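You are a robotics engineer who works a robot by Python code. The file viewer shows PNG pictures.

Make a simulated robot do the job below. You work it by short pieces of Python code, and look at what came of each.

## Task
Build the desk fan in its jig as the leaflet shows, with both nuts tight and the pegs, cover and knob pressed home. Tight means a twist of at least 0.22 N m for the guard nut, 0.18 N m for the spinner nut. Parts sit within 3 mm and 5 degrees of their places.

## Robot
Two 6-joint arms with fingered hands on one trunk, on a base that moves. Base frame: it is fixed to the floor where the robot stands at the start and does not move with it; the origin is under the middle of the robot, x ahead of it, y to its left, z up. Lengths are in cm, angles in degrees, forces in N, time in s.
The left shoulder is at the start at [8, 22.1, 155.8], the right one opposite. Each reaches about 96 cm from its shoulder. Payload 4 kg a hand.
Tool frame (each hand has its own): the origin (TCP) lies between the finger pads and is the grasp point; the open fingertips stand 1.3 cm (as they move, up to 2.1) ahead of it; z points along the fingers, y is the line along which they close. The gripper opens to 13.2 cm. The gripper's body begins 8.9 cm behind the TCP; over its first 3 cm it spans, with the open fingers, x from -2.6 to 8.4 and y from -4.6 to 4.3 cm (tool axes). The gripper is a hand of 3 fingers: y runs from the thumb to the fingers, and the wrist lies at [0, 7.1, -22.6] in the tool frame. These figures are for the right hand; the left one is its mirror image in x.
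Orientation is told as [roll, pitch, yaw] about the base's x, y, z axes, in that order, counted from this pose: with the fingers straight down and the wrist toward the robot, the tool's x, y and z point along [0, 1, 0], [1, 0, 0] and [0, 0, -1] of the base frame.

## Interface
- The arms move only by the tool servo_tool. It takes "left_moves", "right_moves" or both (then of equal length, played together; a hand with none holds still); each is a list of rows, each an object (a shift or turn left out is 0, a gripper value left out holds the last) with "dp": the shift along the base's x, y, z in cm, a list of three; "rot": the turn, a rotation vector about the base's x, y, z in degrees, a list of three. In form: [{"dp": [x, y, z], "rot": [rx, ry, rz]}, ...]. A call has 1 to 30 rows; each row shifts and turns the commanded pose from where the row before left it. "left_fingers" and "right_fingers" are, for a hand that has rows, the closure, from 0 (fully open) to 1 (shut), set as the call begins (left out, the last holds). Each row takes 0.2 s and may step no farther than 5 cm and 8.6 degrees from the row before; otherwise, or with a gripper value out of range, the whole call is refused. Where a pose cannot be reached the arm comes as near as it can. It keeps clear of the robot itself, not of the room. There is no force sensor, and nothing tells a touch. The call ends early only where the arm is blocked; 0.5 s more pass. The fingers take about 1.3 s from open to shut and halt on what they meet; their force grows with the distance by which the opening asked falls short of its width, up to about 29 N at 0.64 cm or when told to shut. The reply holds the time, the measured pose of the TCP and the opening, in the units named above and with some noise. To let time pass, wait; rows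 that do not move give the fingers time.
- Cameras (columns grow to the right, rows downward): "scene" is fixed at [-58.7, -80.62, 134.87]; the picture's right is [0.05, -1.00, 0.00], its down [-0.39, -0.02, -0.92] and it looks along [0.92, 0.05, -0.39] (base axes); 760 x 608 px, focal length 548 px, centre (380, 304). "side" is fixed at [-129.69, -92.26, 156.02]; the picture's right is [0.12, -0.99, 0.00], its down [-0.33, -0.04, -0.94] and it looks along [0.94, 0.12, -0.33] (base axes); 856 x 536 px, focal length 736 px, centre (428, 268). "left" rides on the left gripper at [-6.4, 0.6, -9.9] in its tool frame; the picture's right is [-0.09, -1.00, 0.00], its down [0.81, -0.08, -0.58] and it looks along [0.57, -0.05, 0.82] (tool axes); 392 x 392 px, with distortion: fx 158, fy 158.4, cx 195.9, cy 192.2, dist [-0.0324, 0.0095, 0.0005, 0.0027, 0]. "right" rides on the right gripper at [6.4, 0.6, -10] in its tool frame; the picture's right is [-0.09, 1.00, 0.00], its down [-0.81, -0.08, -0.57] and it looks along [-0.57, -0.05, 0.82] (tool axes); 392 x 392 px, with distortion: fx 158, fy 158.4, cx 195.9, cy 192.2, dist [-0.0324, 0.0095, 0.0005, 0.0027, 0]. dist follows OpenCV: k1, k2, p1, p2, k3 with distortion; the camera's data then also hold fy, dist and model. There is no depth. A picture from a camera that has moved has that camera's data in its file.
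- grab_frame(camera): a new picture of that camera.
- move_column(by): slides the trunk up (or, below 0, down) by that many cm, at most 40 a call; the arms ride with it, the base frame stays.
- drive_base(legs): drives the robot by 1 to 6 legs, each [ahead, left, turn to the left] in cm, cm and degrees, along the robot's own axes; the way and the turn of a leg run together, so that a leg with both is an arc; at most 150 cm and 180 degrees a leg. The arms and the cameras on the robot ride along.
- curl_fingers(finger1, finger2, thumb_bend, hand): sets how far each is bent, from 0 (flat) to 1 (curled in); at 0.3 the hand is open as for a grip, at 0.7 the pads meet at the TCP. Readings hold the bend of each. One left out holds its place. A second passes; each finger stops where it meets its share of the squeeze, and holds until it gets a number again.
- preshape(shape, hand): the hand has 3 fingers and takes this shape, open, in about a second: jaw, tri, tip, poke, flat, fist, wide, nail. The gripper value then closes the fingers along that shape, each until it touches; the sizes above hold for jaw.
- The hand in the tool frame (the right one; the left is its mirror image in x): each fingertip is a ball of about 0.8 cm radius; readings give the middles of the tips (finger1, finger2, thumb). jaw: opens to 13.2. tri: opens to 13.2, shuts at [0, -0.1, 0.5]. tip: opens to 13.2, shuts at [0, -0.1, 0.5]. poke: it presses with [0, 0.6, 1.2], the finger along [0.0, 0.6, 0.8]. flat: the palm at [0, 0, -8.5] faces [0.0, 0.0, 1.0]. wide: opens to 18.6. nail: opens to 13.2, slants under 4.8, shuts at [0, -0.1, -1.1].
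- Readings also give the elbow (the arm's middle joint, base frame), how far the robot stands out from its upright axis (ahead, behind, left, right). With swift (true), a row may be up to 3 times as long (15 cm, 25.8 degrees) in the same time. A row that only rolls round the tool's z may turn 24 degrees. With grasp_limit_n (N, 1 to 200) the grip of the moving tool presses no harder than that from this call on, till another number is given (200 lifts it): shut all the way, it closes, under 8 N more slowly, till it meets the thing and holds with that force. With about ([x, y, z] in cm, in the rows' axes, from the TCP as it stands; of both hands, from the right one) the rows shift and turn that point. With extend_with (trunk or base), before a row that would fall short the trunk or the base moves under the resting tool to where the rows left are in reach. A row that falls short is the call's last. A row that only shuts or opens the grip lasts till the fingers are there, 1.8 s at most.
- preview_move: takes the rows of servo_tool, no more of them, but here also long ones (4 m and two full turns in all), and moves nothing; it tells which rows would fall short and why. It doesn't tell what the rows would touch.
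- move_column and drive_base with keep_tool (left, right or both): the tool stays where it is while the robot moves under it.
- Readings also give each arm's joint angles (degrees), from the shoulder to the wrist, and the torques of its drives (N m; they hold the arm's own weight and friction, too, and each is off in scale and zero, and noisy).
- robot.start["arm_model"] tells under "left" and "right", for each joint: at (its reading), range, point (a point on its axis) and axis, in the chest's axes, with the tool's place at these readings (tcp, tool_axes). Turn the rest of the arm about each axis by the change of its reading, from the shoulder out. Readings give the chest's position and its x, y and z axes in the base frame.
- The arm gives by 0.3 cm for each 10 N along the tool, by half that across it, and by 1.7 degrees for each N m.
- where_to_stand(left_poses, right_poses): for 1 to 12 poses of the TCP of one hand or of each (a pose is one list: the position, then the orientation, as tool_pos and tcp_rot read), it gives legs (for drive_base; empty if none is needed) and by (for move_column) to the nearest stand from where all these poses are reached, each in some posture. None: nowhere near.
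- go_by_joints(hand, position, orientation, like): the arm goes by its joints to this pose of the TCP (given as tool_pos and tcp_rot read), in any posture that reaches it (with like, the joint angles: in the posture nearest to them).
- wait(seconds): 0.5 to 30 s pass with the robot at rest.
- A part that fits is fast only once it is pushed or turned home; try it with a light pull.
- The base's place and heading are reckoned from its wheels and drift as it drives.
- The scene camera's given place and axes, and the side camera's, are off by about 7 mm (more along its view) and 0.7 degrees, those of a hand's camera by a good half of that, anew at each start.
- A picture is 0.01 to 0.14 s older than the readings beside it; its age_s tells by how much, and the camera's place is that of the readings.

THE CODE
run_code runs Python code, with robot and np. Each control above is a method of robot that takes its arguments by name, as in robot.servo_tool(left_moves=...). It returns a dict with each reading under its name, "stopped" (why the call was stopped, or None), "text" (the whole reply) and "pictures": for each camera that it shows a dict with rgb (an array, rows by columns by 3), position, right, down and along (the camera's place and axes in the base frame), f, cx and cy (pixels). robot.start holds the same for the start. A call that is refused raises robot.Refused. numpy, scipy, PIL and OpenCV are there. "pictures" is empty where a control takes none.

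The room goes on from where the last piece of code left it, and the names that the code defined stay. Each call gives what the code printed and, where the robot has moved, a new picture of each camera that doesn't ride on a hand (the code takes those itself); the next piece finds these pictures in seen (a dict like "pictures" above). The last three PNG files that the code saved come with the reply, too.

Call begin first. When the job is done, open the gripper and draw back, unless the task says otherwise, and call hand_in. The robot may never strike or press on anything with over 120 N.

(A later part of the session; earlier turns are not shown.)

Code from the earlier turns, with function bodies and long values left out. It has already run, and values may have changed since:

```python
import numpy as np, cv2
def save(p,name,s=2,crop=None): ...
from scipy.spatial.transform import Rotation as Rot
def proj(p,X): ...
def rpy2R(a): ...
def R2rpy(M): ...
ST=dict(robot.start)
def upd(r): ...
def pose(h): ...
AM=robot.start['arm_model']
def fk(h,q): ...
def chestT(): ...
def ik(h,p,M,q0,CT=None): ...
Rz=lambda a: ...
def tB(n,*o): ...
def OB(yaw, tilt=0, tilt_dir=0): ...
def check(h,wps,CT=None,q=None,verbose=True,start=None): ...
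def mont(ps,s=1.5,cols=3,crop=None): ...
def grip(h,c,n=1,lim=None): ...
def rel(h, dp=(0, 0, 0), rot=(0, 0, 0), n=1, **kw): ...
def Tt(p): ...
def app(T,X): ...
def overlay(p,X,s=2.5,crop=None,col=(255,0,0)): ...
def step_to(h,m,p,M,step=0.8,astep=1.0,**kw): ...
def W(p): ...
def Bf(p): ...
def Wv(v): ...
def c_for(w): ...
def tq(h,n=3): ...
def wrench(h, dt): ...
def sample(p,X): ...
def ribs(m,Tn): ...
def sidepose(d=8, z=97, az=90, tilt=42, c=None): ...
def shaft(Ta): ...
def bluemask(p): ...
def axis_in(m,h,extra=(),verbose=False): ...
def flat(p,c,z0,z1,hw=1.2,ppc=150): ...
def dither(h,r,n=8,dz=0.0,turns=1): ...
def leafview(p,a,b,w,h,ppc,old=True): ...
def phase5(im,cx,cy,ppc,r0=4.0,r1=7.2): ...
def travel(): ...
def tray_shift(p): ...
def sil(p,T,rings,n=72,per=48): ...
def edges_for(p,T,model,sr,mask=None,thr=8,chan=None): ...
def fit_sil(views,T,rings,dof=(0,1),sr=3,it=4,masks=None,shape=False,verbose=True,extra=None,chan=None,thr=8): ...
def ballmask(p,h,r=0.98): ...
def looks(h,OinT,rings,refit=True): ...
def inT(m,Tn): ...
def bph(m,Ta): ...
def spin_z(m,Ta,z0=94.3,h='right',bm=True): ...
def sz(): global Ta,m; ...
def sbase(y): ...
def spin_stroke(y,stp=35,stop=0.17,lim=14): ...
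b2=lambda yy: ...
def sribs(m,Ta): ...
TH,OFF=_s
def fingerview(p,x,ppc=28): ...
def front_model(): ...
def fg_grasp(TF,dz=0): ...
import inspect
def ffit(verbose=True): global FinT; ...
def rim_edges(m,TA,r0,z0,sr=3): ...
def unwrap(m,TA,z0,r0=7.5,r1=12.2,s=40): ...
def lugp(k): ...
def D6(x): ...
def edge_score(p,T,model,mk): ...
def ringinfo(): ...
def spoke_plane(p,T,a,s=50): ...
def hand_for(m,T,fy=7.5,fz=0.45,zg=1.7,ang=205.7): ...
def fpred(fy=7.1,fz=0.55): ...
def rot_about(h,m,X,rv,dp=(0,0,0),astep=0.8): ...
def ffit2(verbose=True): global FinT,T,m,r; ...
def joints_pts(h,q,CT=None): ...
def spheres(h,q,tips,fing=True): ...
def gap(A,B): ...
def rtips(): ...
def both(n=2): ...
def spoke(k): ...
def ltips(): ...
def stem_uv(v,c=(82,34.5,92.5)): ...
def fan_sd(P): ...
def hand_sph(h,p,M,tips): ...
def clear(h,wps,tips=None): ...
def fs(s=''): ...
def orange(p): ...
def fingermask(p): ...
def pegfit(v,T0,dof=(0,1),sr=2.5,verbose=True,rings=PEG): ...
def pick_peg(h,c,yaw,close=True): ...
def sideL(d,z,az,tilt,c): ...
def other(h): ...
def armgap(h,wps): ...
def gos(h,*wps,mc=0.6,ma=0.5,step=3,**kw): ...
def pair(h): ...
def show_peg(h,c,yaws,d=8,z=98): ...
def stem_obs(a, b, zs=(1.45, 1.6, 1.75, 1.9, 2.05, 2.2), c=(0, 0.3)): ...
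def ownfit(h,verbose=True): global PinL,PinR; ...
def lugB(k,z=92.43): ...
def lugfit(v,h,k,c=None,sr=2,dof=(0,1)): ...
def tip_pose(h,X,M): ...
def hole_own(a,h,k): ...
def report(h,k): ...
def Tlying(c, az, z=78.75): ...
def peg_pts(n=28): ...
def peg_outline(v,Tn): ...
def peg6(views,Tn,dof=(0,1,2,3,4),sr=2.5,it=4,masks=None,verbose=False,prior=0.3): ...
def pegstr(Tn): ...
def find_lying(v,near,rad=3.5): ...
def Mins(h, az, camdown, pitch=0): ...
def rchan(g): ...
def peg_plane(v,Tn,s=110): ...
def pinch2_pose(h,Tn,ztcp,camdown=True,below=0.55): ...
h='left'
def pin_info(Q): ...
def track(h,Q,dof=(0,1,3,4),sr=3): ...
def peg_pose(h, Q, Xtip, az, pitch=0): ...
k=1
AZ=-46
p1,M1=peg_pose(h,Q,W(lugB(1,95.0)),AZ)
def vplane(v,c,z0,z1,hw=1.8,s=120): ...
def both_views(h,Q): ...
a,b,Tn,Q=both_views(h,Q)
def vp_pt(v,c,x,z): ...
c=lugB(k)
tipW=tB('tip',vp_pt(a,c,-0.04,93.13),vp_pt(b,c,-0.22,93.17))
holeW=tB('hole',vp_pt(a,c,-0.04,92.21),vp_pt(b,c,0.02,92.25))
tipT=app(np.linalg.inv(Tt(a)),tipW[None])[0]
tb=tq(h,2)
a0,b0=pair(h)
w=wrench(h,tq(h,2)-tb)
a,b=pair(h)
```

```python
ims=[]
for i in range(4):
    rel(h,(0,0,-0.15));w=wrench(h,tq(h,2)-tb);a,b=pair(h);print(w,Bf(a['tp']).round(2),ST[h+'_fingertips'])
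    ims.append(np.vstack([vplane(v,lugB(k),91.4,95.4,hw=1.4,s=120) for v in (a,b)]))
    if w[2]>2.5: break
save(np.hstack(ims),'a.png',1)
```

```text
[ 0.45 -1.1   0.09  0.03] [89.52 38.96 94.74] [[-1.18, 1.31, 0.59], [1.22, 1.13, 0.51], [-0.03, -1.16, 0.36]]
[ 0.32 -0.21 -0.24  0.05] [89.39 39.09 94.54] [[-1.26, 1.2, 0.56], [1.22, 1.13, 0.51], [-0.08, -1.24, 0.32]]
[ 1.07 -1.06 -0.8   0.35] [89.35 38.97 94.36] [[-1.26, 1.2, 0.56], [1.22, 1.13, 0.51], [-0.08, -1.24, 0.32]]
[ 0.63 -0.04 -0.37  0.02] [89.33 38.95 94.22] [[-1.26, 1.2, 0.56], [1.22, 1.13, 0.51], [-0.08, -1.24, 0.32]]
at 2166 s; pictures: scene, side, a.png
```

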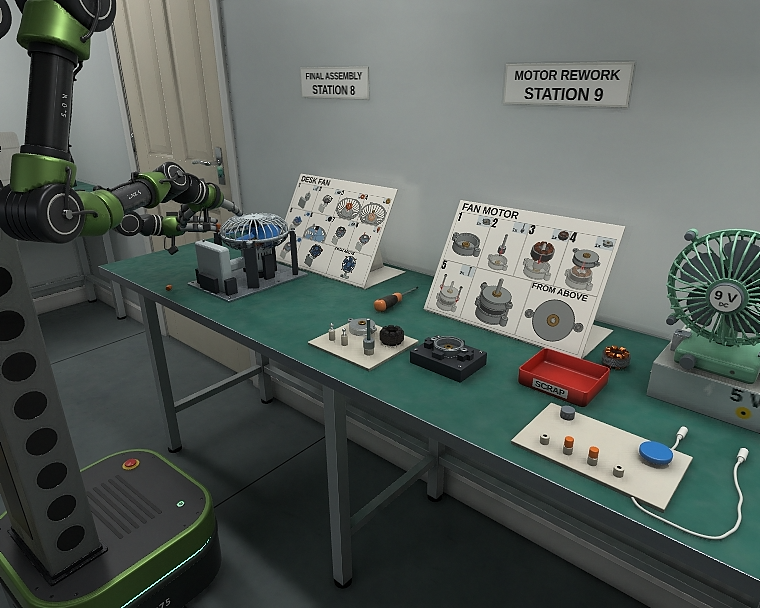

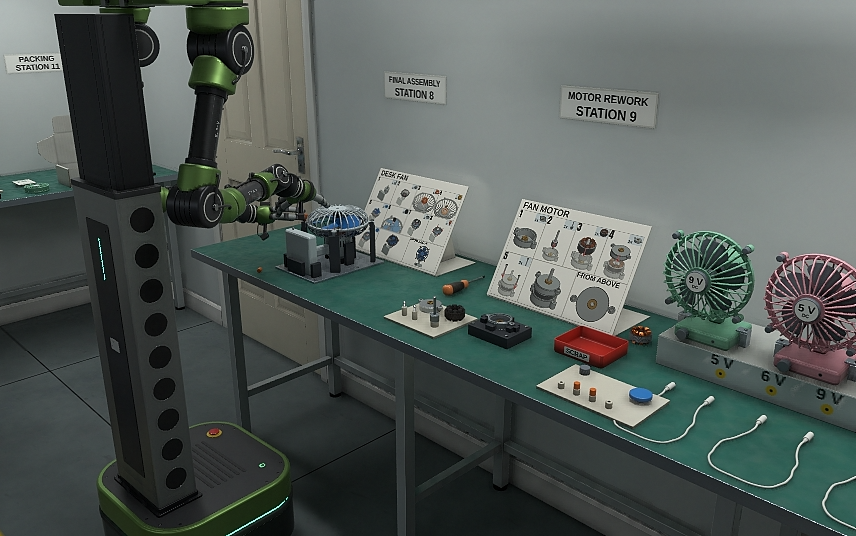

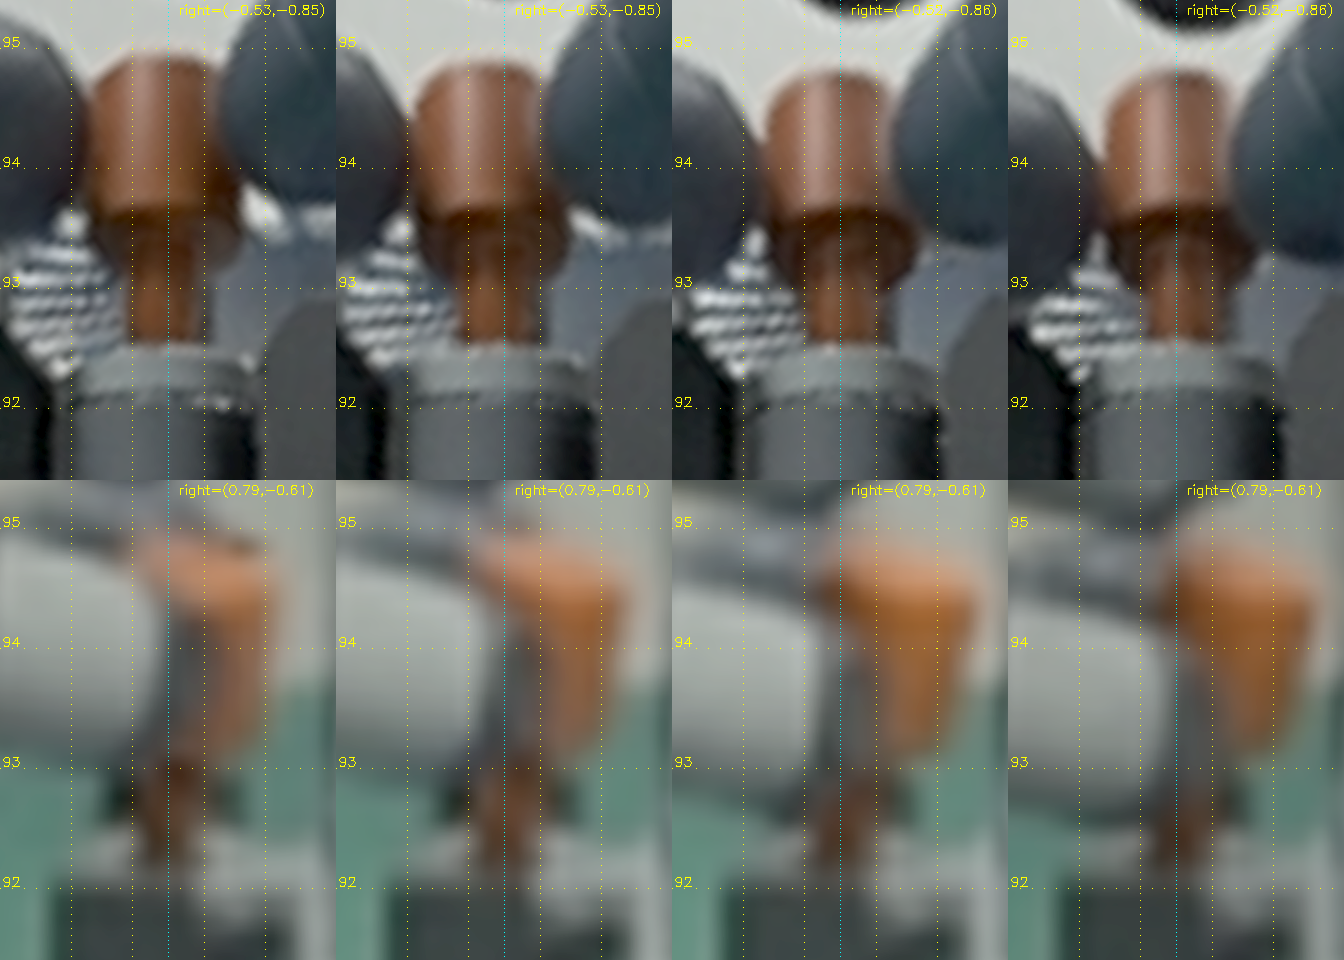

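```python
grip(h,c_for(2.4),n=3,lim=200);a,b=pair(h);ims=[np.vstack([vplane(v,lugB(k),91.4,95.4,hw=1.4,s=120) for v in (a,b)])]
ur=np.array([np.cos(np.radians(134)),np.sin(np.radians(134)),0])
rel(h,ur*2.5+[0,0,0.3],n=4);a,b=pair(h);ims.append(np.vstack([vplane(v,lugB(k),91.4,95.4,hw=1.4,s=120) for v in (a,b)]))
rel(h,ur*1.0+[0,0,6],n=4);a,b=pair(h);ims.append(np.vstack([vplane(v,lugB(k),91.4,95.4,hw=1.4,s=120) for v in (a,b)]))
save(np.hstack(ims),'a.png',1.2)
```

```text
at 2174 s; pictures: scene, side, a.png
```

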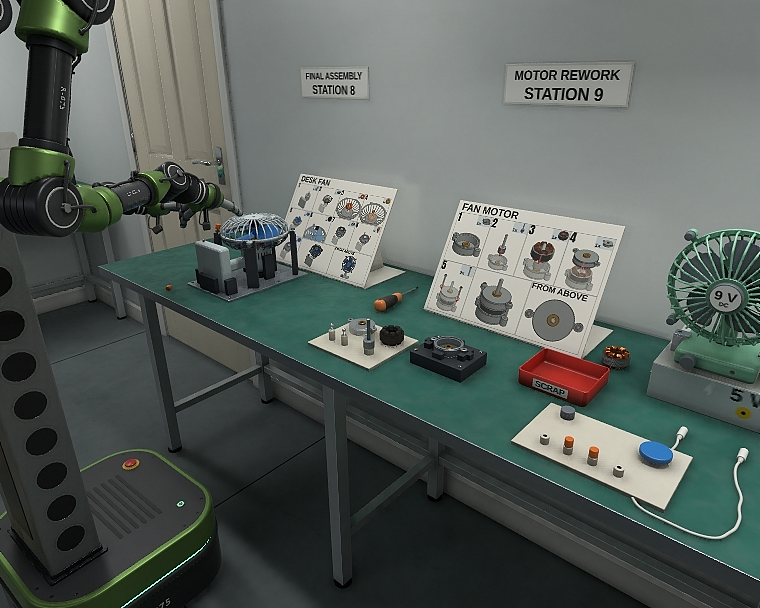

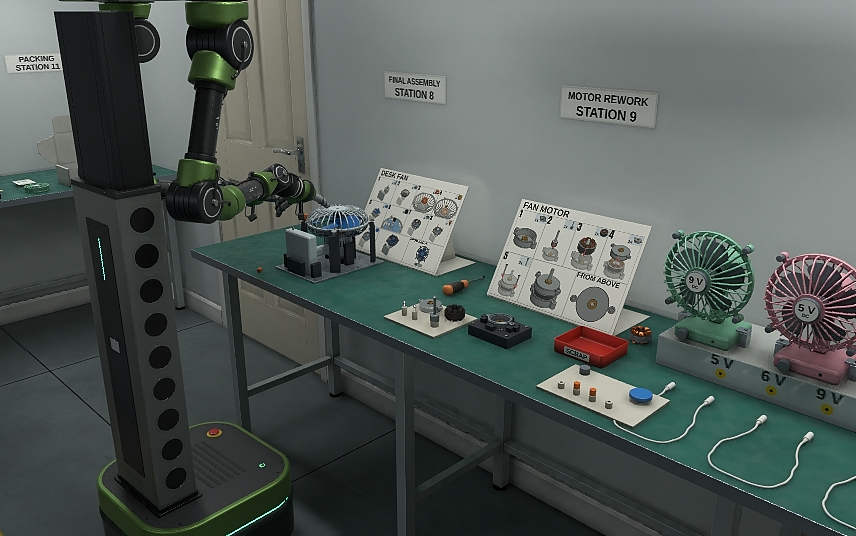

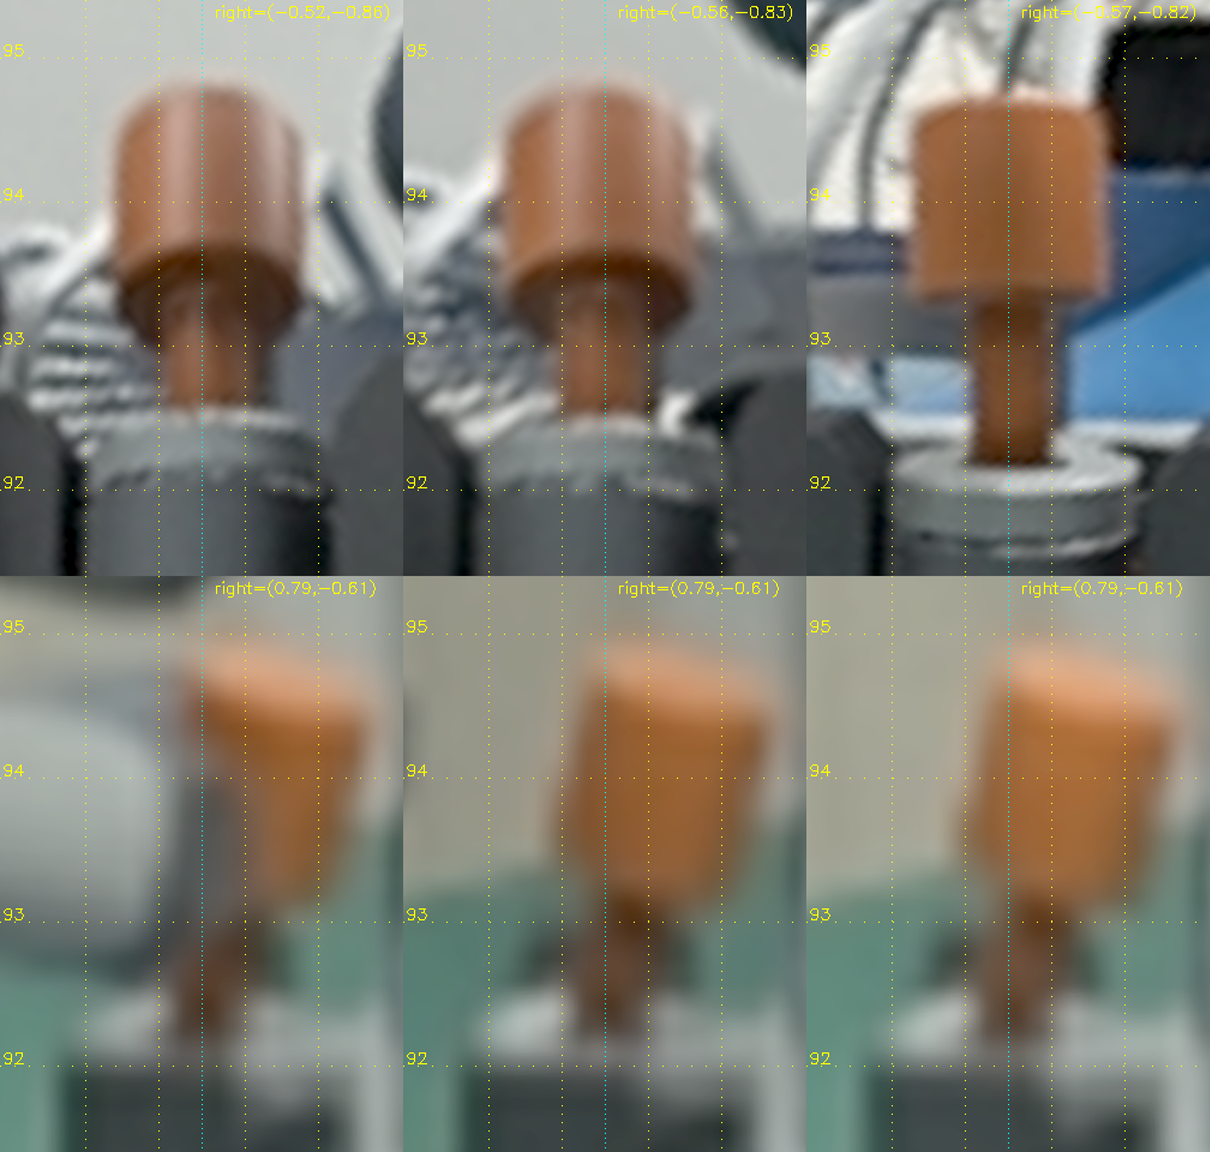

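```python
grip('right',0.8)
def Mpress(yaw,t=20): return OB(yaw)@Rot.from_rotvec([-t,0,0],degrees=True).as_matrix()
def thumb_pose(h,X,M): return X-M@np.array(ST[h+'_fingertips'][2]),M
def thumbW(h): p,M=pose(h);return p+M@np.array(ST[h+'_fingertips'][2])
MP=Mpress(-175);print((MP@np.array([[0,-7.5,0.4],[0,7.4,0.5]]).T)[2])
gos(h,(W([83,46,103]),pose(h)[1]),(W([83,44,104]),OB(-165)));grip(h,0.0,lim=200)
topW=W(lugB(k,94.65)+0.53*np.array([0.79,-0.61,0]))
gos(h,thumb_pose(h,topW+[0,0,4],MP))
gos(h,thumb_pose(h,topW+Wv([0.1,-0.08,1.3]),MP),mc=0.2,step=1.0);a,b=pair(h);print(Bf(thumbW(h)).round(2),ST[h+'_fingertips'])
save(np.hstack([vplane(v,lugB(k),91.4,97.4,hw=1.8,s=120) for v in (a,b)]),'a.png',1.2);save(mont([overlay(a,np.array([topW,thumbW(h)]),1.8),overlay(b,np.array([topW,thumbW(h)]),1.8)],1,2),'b.png',1)
```

```text
[-2.941  2.061]
NOT MOVED: ik err 0.00 margin -38.8
Traceback (most recent call last):
  File "code169", line 6, in <module>
    gos(h,(W([83,46,103]),pose(h)[1]),(W([83,44,104]),OB(-165)));grip(h,0.0,lim=200)
    ~~~^^^^^^^^^^^^^^^^^^^^^^^^^^^^^^^^^^^^^^^^^^^^^^^^^^^^^^^^^
  File "code147", line 14, in gos
    return go(h,*wps,step=step,**kw)
  File "code13", line 6, in go
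    if e>0.3 or m<1.0: print('NOT MOVED: ik err %.2f margin %.1f'%(e,m));raise RuntimeError('unreachable')
                                                                         ^^^^^^^^^^^^^^^^^^^^^^^^^^^^^^^^^
RuntimeError: unreachable
at 2177 s; pictures: scene, side
```

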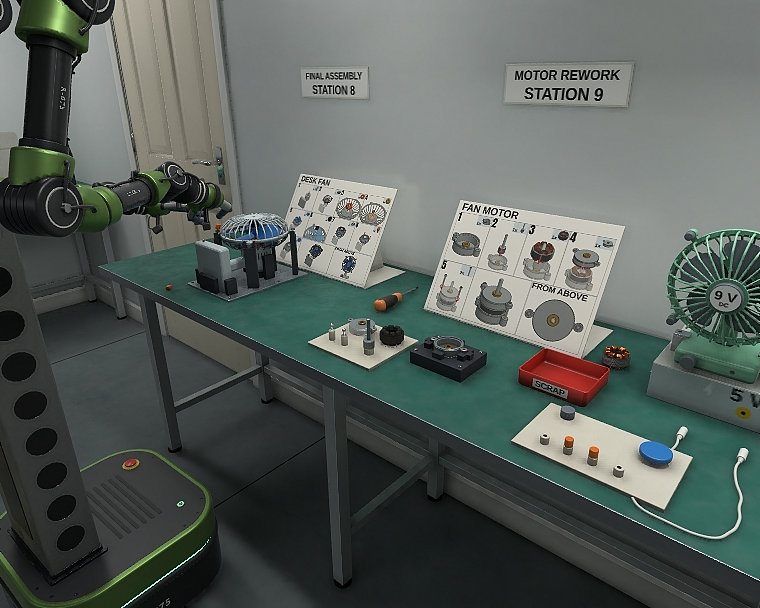

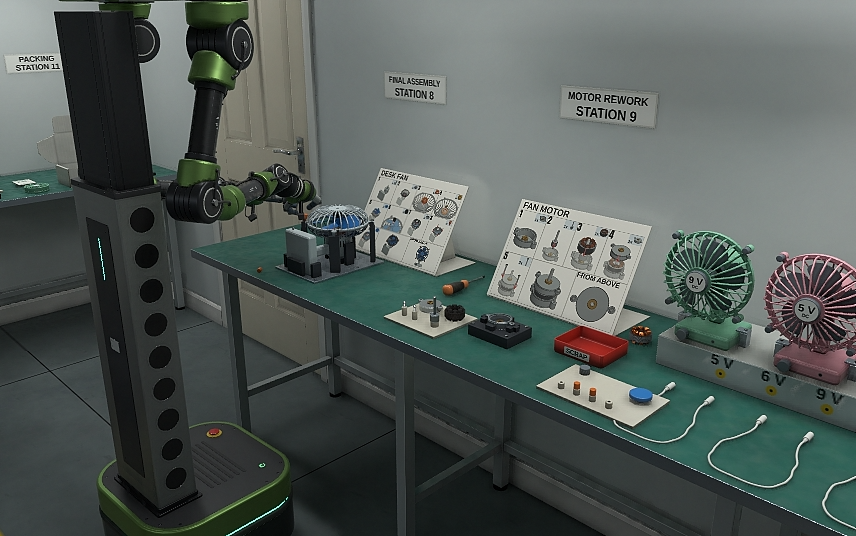

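```python
print(ST['left_joint angles'],AM['left']['range'])
for wps in ([(W([86,44,101]),Mins(h,-46,True,35)),(W([86,44,103]),OB(-150,25,-50)),(W([86,44,104]),OB(-160))],[(W([86,44,101]),Mins(h,-30,True,30)),(W([86,44,104]),OB(-140))]):
    print(check(h,wps),clear(h,wps),armgap(h,wps))
```

```text
[-3.9, -26.1, 0.0, 105.5, -135.8, 8.6, 64.2] [[-107.0, 107.0], [-66.0, 124.0], [0.0, 0.0], [2.0, 147.0], [-164.0, 164.0], [-115.0, 115.0], [-172.0, 172.0]]
[  -8.  -23.    0.  124. -191.   54.   96.] 0.0 -27
[ -15.  -13.    0.  128. -196.   68.   52.] 0.0 -32
[ -23.    0.    0.  121. -205.   89.   34.] 0.0 -41
(np.float64(1.30907774402267e-12), np.float64(-40.964688961616474)) 6.614207018342963 8.77479102399801
[ -20.  -25.    0.  124. -213.   57.  131.] 0.0 -49
[ -25.    3.    0.  118. -216.   99.   51.] 0.0 -52
(np.float64(8.971269610085752e-12), np.float64(-51.54432115283103)) 6.642957501501719 8.513691091500336
at 2177 s; pictures: none, as the robot has not moved
```

```python
def jpath_check(h,q0,q1):
    o=other(h);So=spheres(o,ST[o+'_joint angles'],ST[o+'_fingertips']);cf=1e3;ca=1e3;zm=1e3;P=[]
    for s in np.linspace(0,1,25):
        q=q0+(q1-q0)*s;S=spheres(h,q,ST[h+'_fingertips']);B=np.array([Bf(x) for x in S[:,:3]]);cf=min(cf,(fan_sd(B)-S[:,3]).min());ca=min(ca,gap(So,S));zm=min(zm,(B[:,2]-S[:,3]).min());P.append(Bf((chestT()@fk(h,q))[:3,3]))
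    return round(cf,1),round(ca,1),round(zm,1),np.array(P)[::6].round(0).tolist()
w1=(W([86,52,104]),pose(h)[1]);print(check(h,[w1]));gos(h,w1)
q0=np.array(ST[h+'_joint angles'],float);pt=W([84,54,106]);Mt=OB(-150)
q1,e,mg=ik(h,pt,Mt,[-15,0,0,115,-35,-95,-120]);print(q0,q1.round(0),e,mg,jpath_check(h,q0,q1))
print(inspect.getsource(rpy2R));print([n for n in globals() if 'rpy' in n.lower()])
```

```text
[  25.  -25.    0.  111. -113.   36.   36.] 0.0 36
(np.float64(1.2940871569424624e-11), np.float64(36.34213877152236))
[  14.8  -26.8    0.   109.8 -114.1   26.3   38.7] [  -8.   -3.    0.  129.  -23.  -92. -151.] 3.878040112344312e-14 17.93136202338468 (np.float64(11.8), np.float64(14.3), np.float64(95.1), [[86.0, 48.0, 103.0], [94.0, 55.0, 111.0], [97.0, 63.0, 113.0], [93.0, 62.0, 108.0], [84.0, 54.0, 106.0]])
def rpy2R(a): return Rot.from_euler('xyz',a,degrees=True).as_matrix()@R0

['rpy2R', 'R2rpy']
at 2178 s; pictures: scene, side
```

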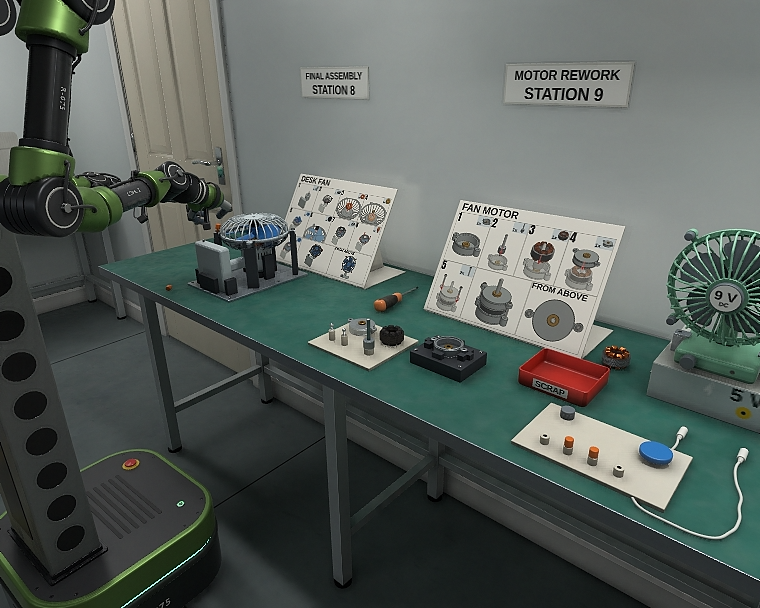

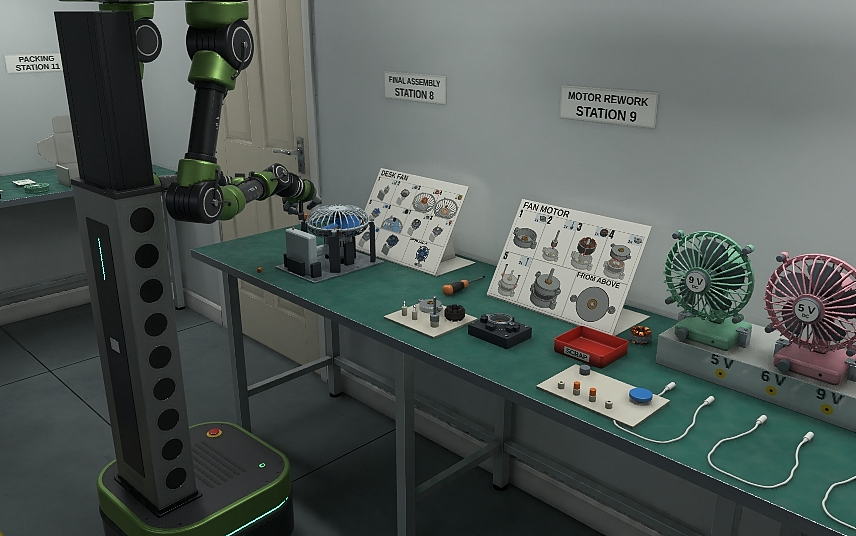

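```python
print(ST.get('stopped'),Bf(pose(h)[0]))
x=upd(robot.go_by_joints(hand=h,position=pt.tolist(),orientation=np.array(R2rpy(Mt)).tolist(),like=q1.tolist()));print(x['stopped'],ST[h+'_joint angles'],Bf(pose(h)[0]))
grip(h,0.0,lim=200)
topW=W(lugB(k,94.65)+0.53*np.array([0.79,-0.61,0]))
gos(h,thumb_pose(h,topW+[0,0,7],MP),thumb_pose(h,topW+[0,0,4],MP))
gos(h,thumb_pose(h,topW+Wv([0.1,-0.08,1.3]),MP),mc=0.2,step=1.0);a,b=pair(h);print(Bf(thumbW(h)).round(2),ST[h+'_fingertips'])
save(np.hstack([vplane(v,lugB(k),91.4,97.4,hw=1.8,s=120) for v in (a,b)]),'a.png',1.2);save(mont([overlay(a,np.array([topW,thumbW(h)]),1.8),overlay(b,np.array([topW,thumbW(h)]),1.8)],1,2),'b.png',1)
```

```text
None [ 86.353  47.999 102.677]
None [-8.3, -3.9, 0.0, 129.9, -22.7, -92.1, -151.1] [ 84.044  54.127 106.077]
[90.2  37.62 95.88] [[-1.23, 7.35, 0.46], [1.18, 7.41, 0.49], [0.01, -7.52, 0.5]]
at 2187 s; pictures: scene, side, a.png, b.png
```

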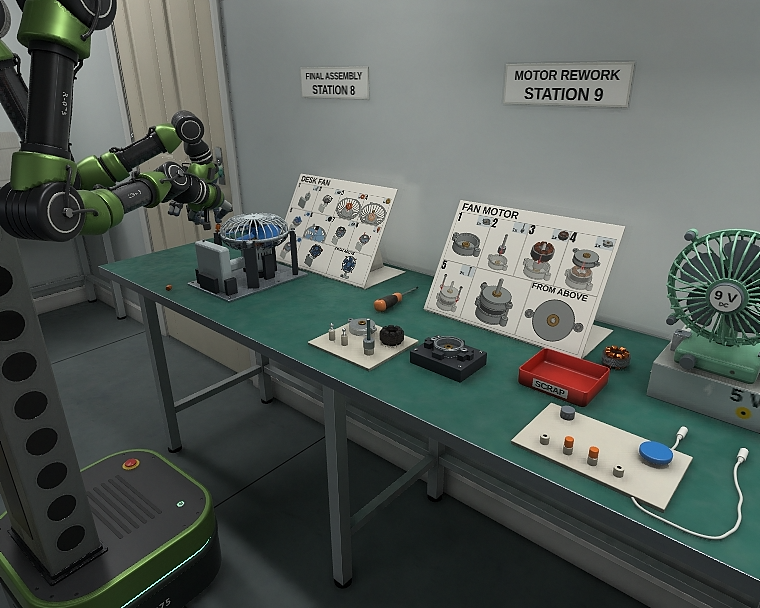

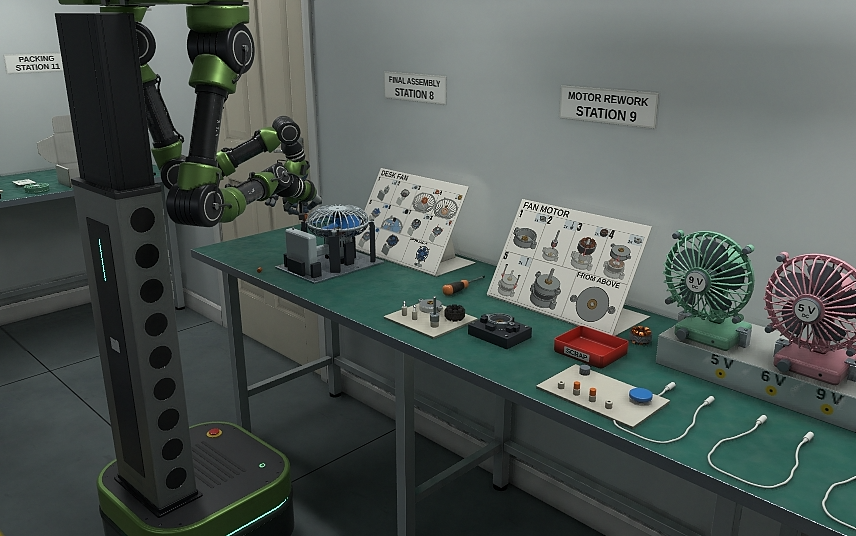

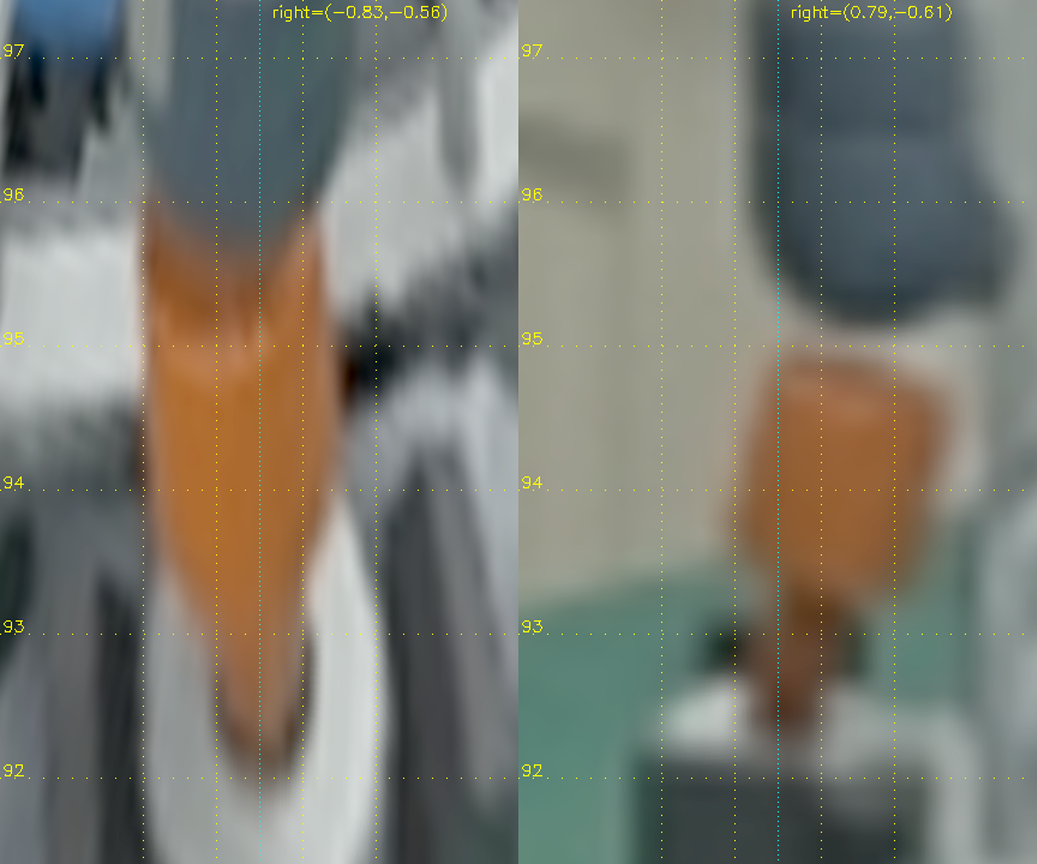

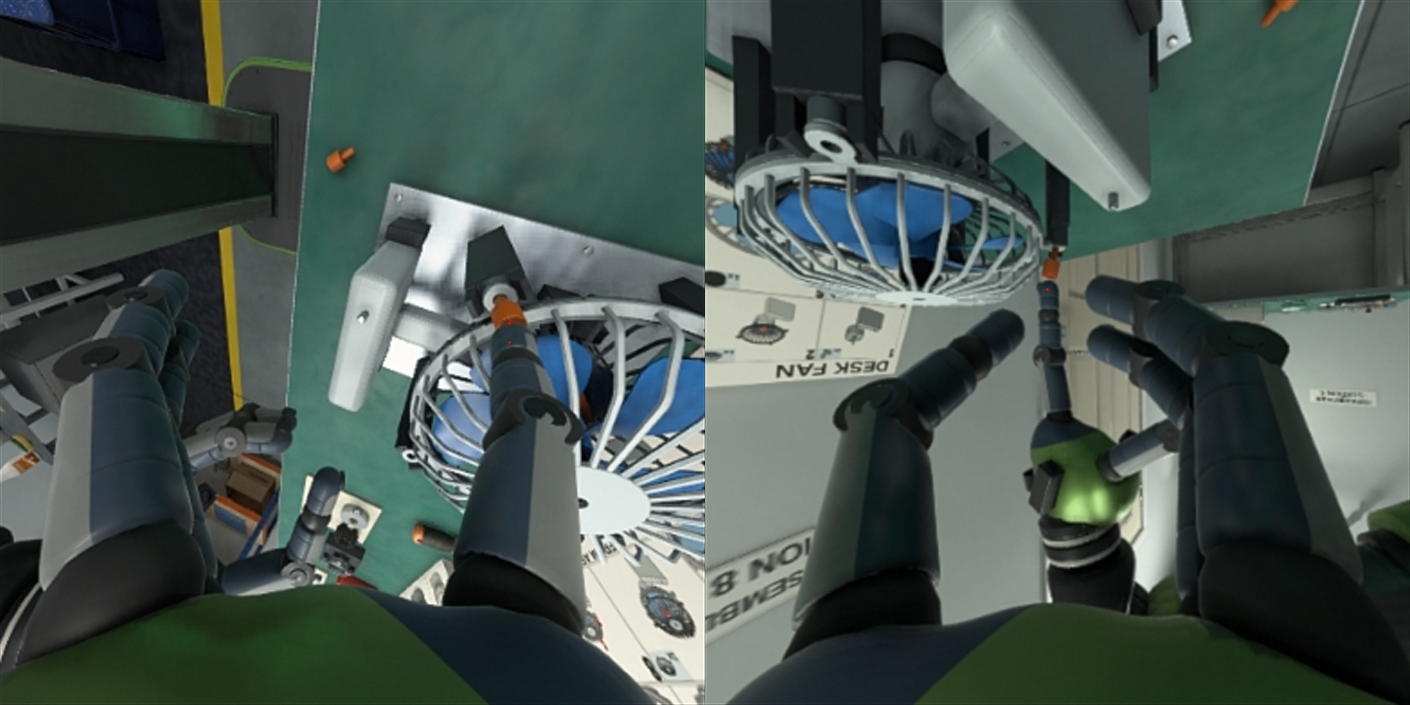

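```python
tb=tq(h);ims=[]
def snap(z0=91.4,z1=96.4):
    a,b=pair(h);ims.append(np.vstack([vplane(v,lugB(k),z0,z1,hw=1.4,s=100) for v in (a,b)]));return a,b
rel(h,(0,0,-0.3),n=2)
for i in range(5):
    rel(h,(0,0,-0.08));w=wrench(h,tq(h,2)-tb);print(w,Bf(thumbW(h)).round(2))
    if w[2]>1.0: break
snap()
for i in range(3):
    rel(h,(-0.17,0.12,0.0),n=2);w=wrench(h,tq(h,2)-tb);print(w,Bf(thumbW(h)).round(2));snap()
save(np.hstack(ims),'a.png',1.1)
```

```text
[ 0.32  0.02  0.6  -0.06] [90.14 37.76 95.62]
[ 0.05 -0.09  0.21 -0.02] [90.31 37.7  95.46]
[ 0.27  0.17  0.63 -0.01] [90.22 37.81 95.5 ]
[ 0.55  0.21  1.92 -0.04] [90.27 37.82 95.46]
[ 1.01 -0.05  1.71 -0.03] [90.   37.85 95.4 ]
[ 0.25  0.12  2.68 -0.06] [89.95 37.89 95.41]
[ 0.92  0.16  2.26 -0.05] [89.7  38.11 95.38]
at 2204 s; pictures: scene, side, a.png
```

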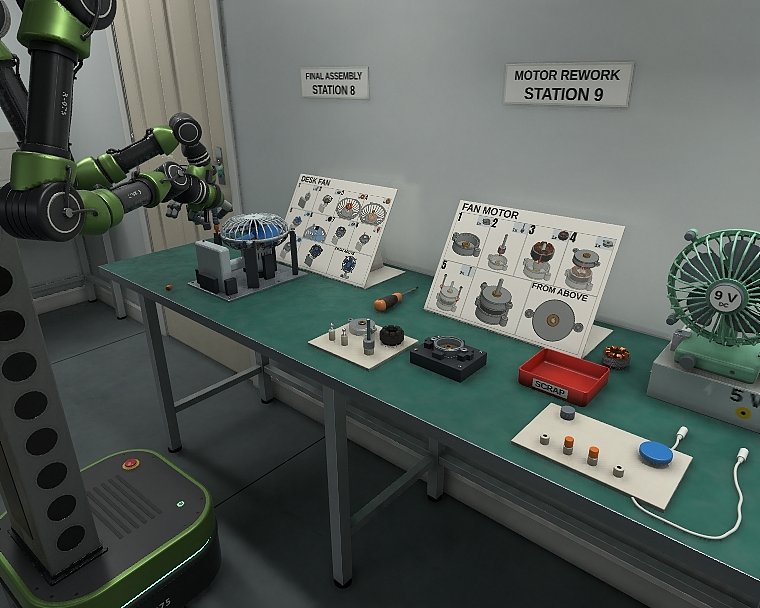

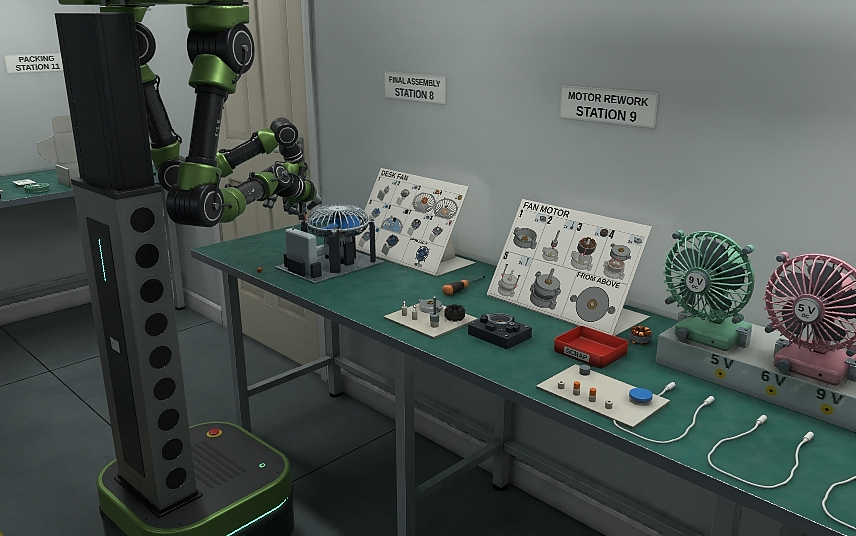

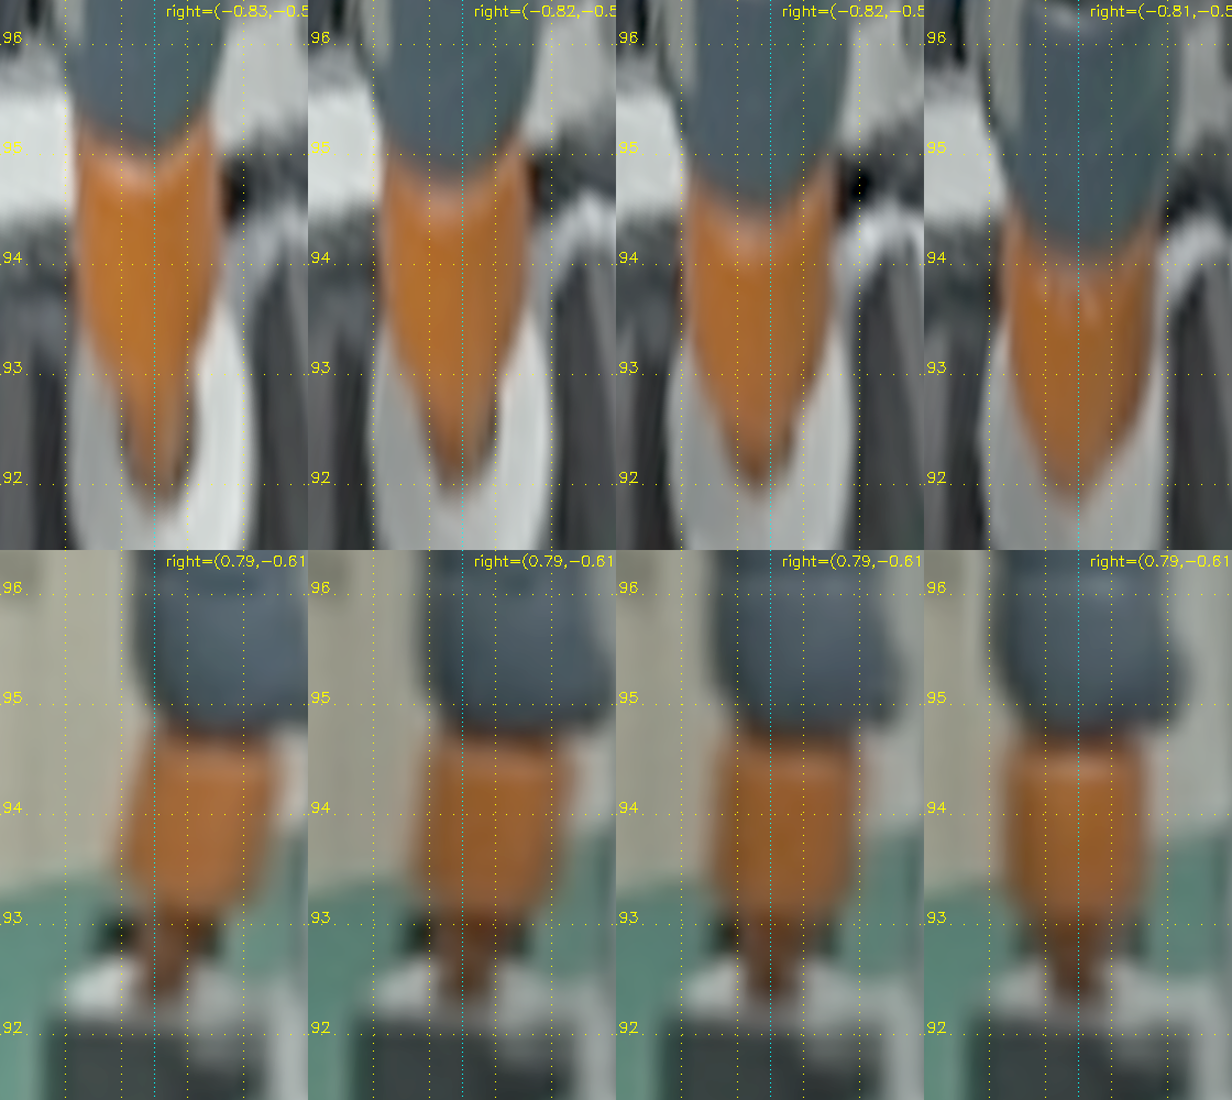

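```python
ims=[];X0=Bf(thumbW(h))
for i in range(6):
    d_=X0-Bf(thumbW(h));d_[2]=0;d_=np.where(abs(d_)>0.1,d_*0.6,0)
    rel(h,d_+[0,0,-0.17],n=2);w=wrench(h,tq(h,2)-tb);print(w,Bf(thumbW(h)).round(2),ST[h+'_fingertips'][2]);snap()
    if w[2]>16: break
save(mont(ims,0.9,6),'a.png',1)
```

```text
[ 1.4   0.3   3.03 -0.01] [89.66 38.03 95.28] [-0.01, -7.53, 0.44]
[ 1.42  0.49  3.18 -0.01] [89.79 38.1  95.09] [0.01, -7.55, 0.45]
[1.81 0.35 5.   0.01] [89.91 38.11 95.01] [0.01, -7.55, 0.45]
[2.8  0.31 6.21 0.01] [89.62 38.03 94.9 ] [0.01, -7.55, 0.45]
[ 3.29  0.32  7.58 -0.04] [89.82 38.1  94.8 ] [0.01, -7.55, 0.45]
[ 3.55  0.28  6.53 -0.06] [89.61 38.01 94.63] [0.03, -7.47, 0.39]
at 2218 s; pictures: scene, side, a.png
```

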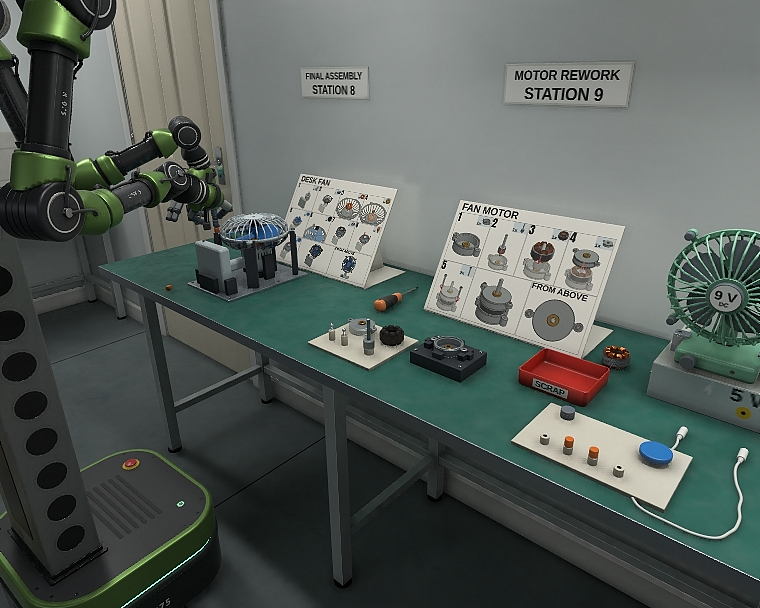

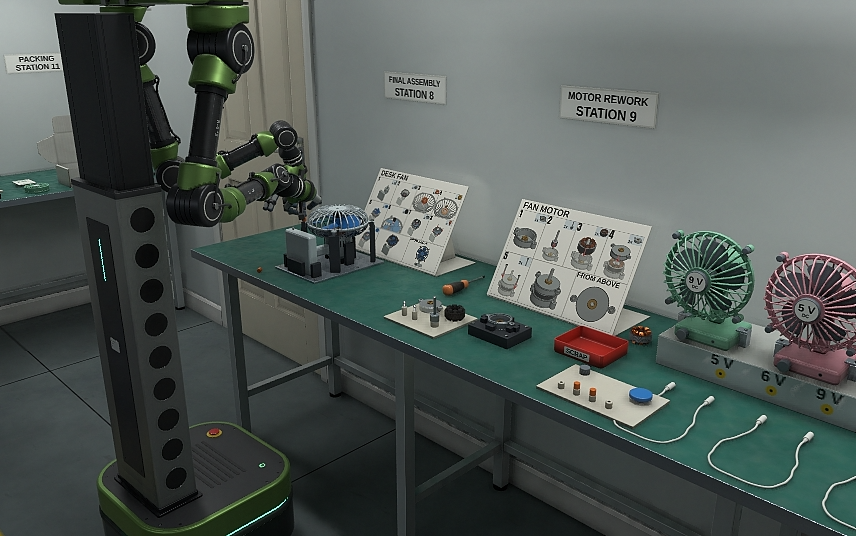

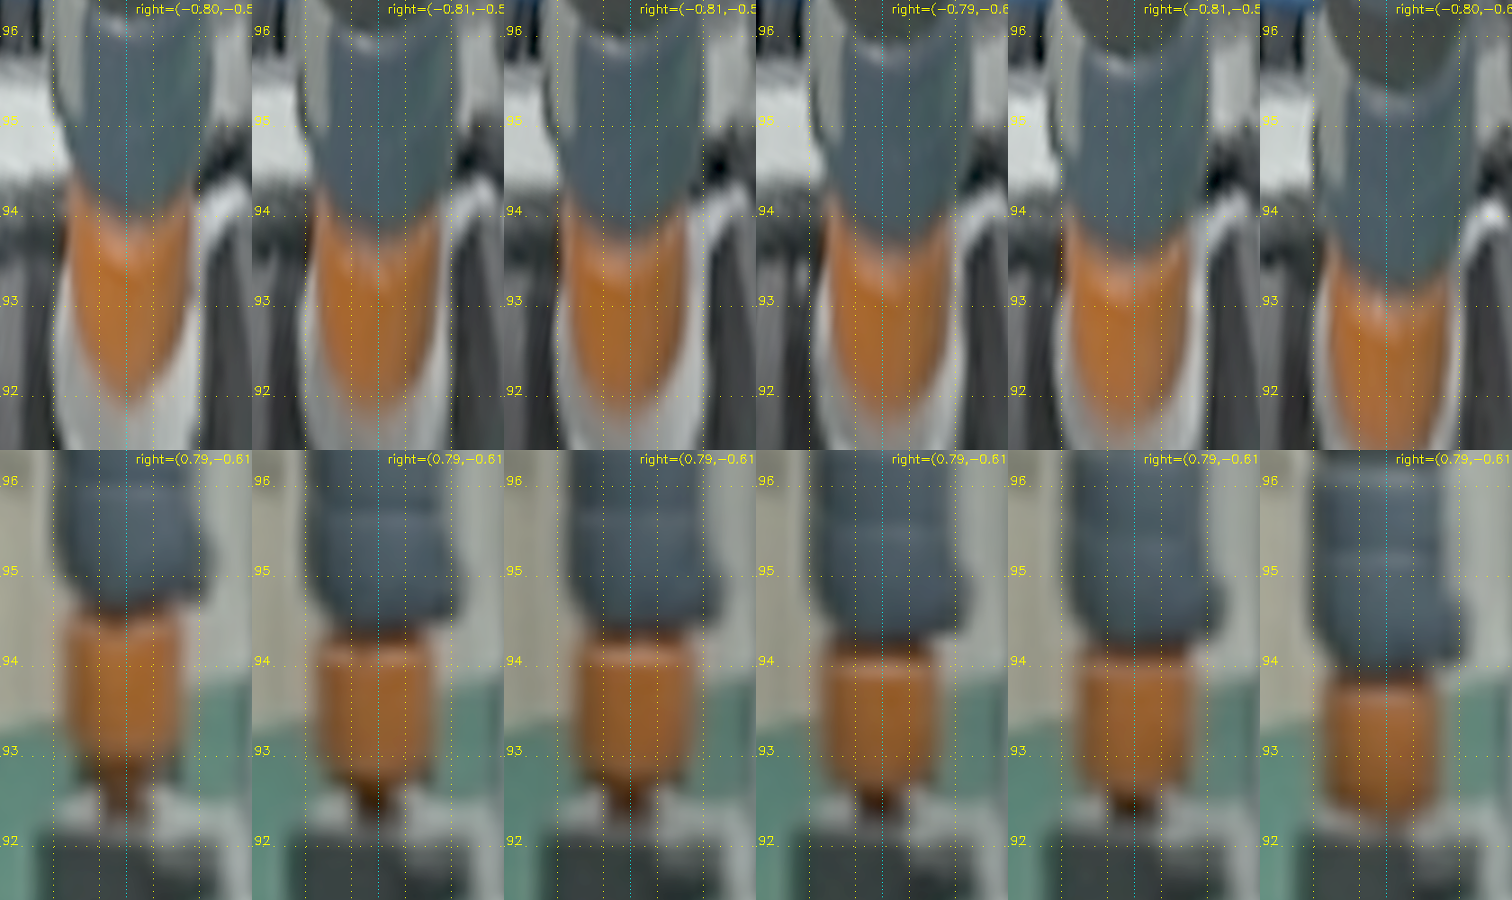

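```python
ims=[]
for i in range(7):
    rel(h,[0.02,0,-0.17],n=2);w=wrench(h,tq(h,2)-tb);print(w,Bf(thumbW(h)).round(2),ST[h+'_fingertips'][2]);snap()
    if w[2]>17: break
rel(h,(0,0,1.5),n=4);snap();rel(h,(0,0,3),n=2);a,b=snap()
save(mont(ims[-6:],0.9,6),'a.png',1)
```

```text
[2.62 0.33 5.56 0.01] [89.53 38.21 94.43] [-0.04, -7.43, 0.38]
[ 1.    0.9  10.43 -0.02] [89.68 38.26 94.39] [-0.06, -7.54, 0.43]
[ 0.06  0.74 12.    0.02] [89.55 38.26 94.25] [-0.03, -7.49, 0.49]
[-0.08  1.92 15.79  0.03] [89.77 38.11 94.38] [0.02, -7.54, 0.4]
[-0.39  2.4  17.56  0.07] [89.83 38.07 94.37] [0.02, -7.54, 0.4]
at 2232 s; pictures: scene, side, a.png
```

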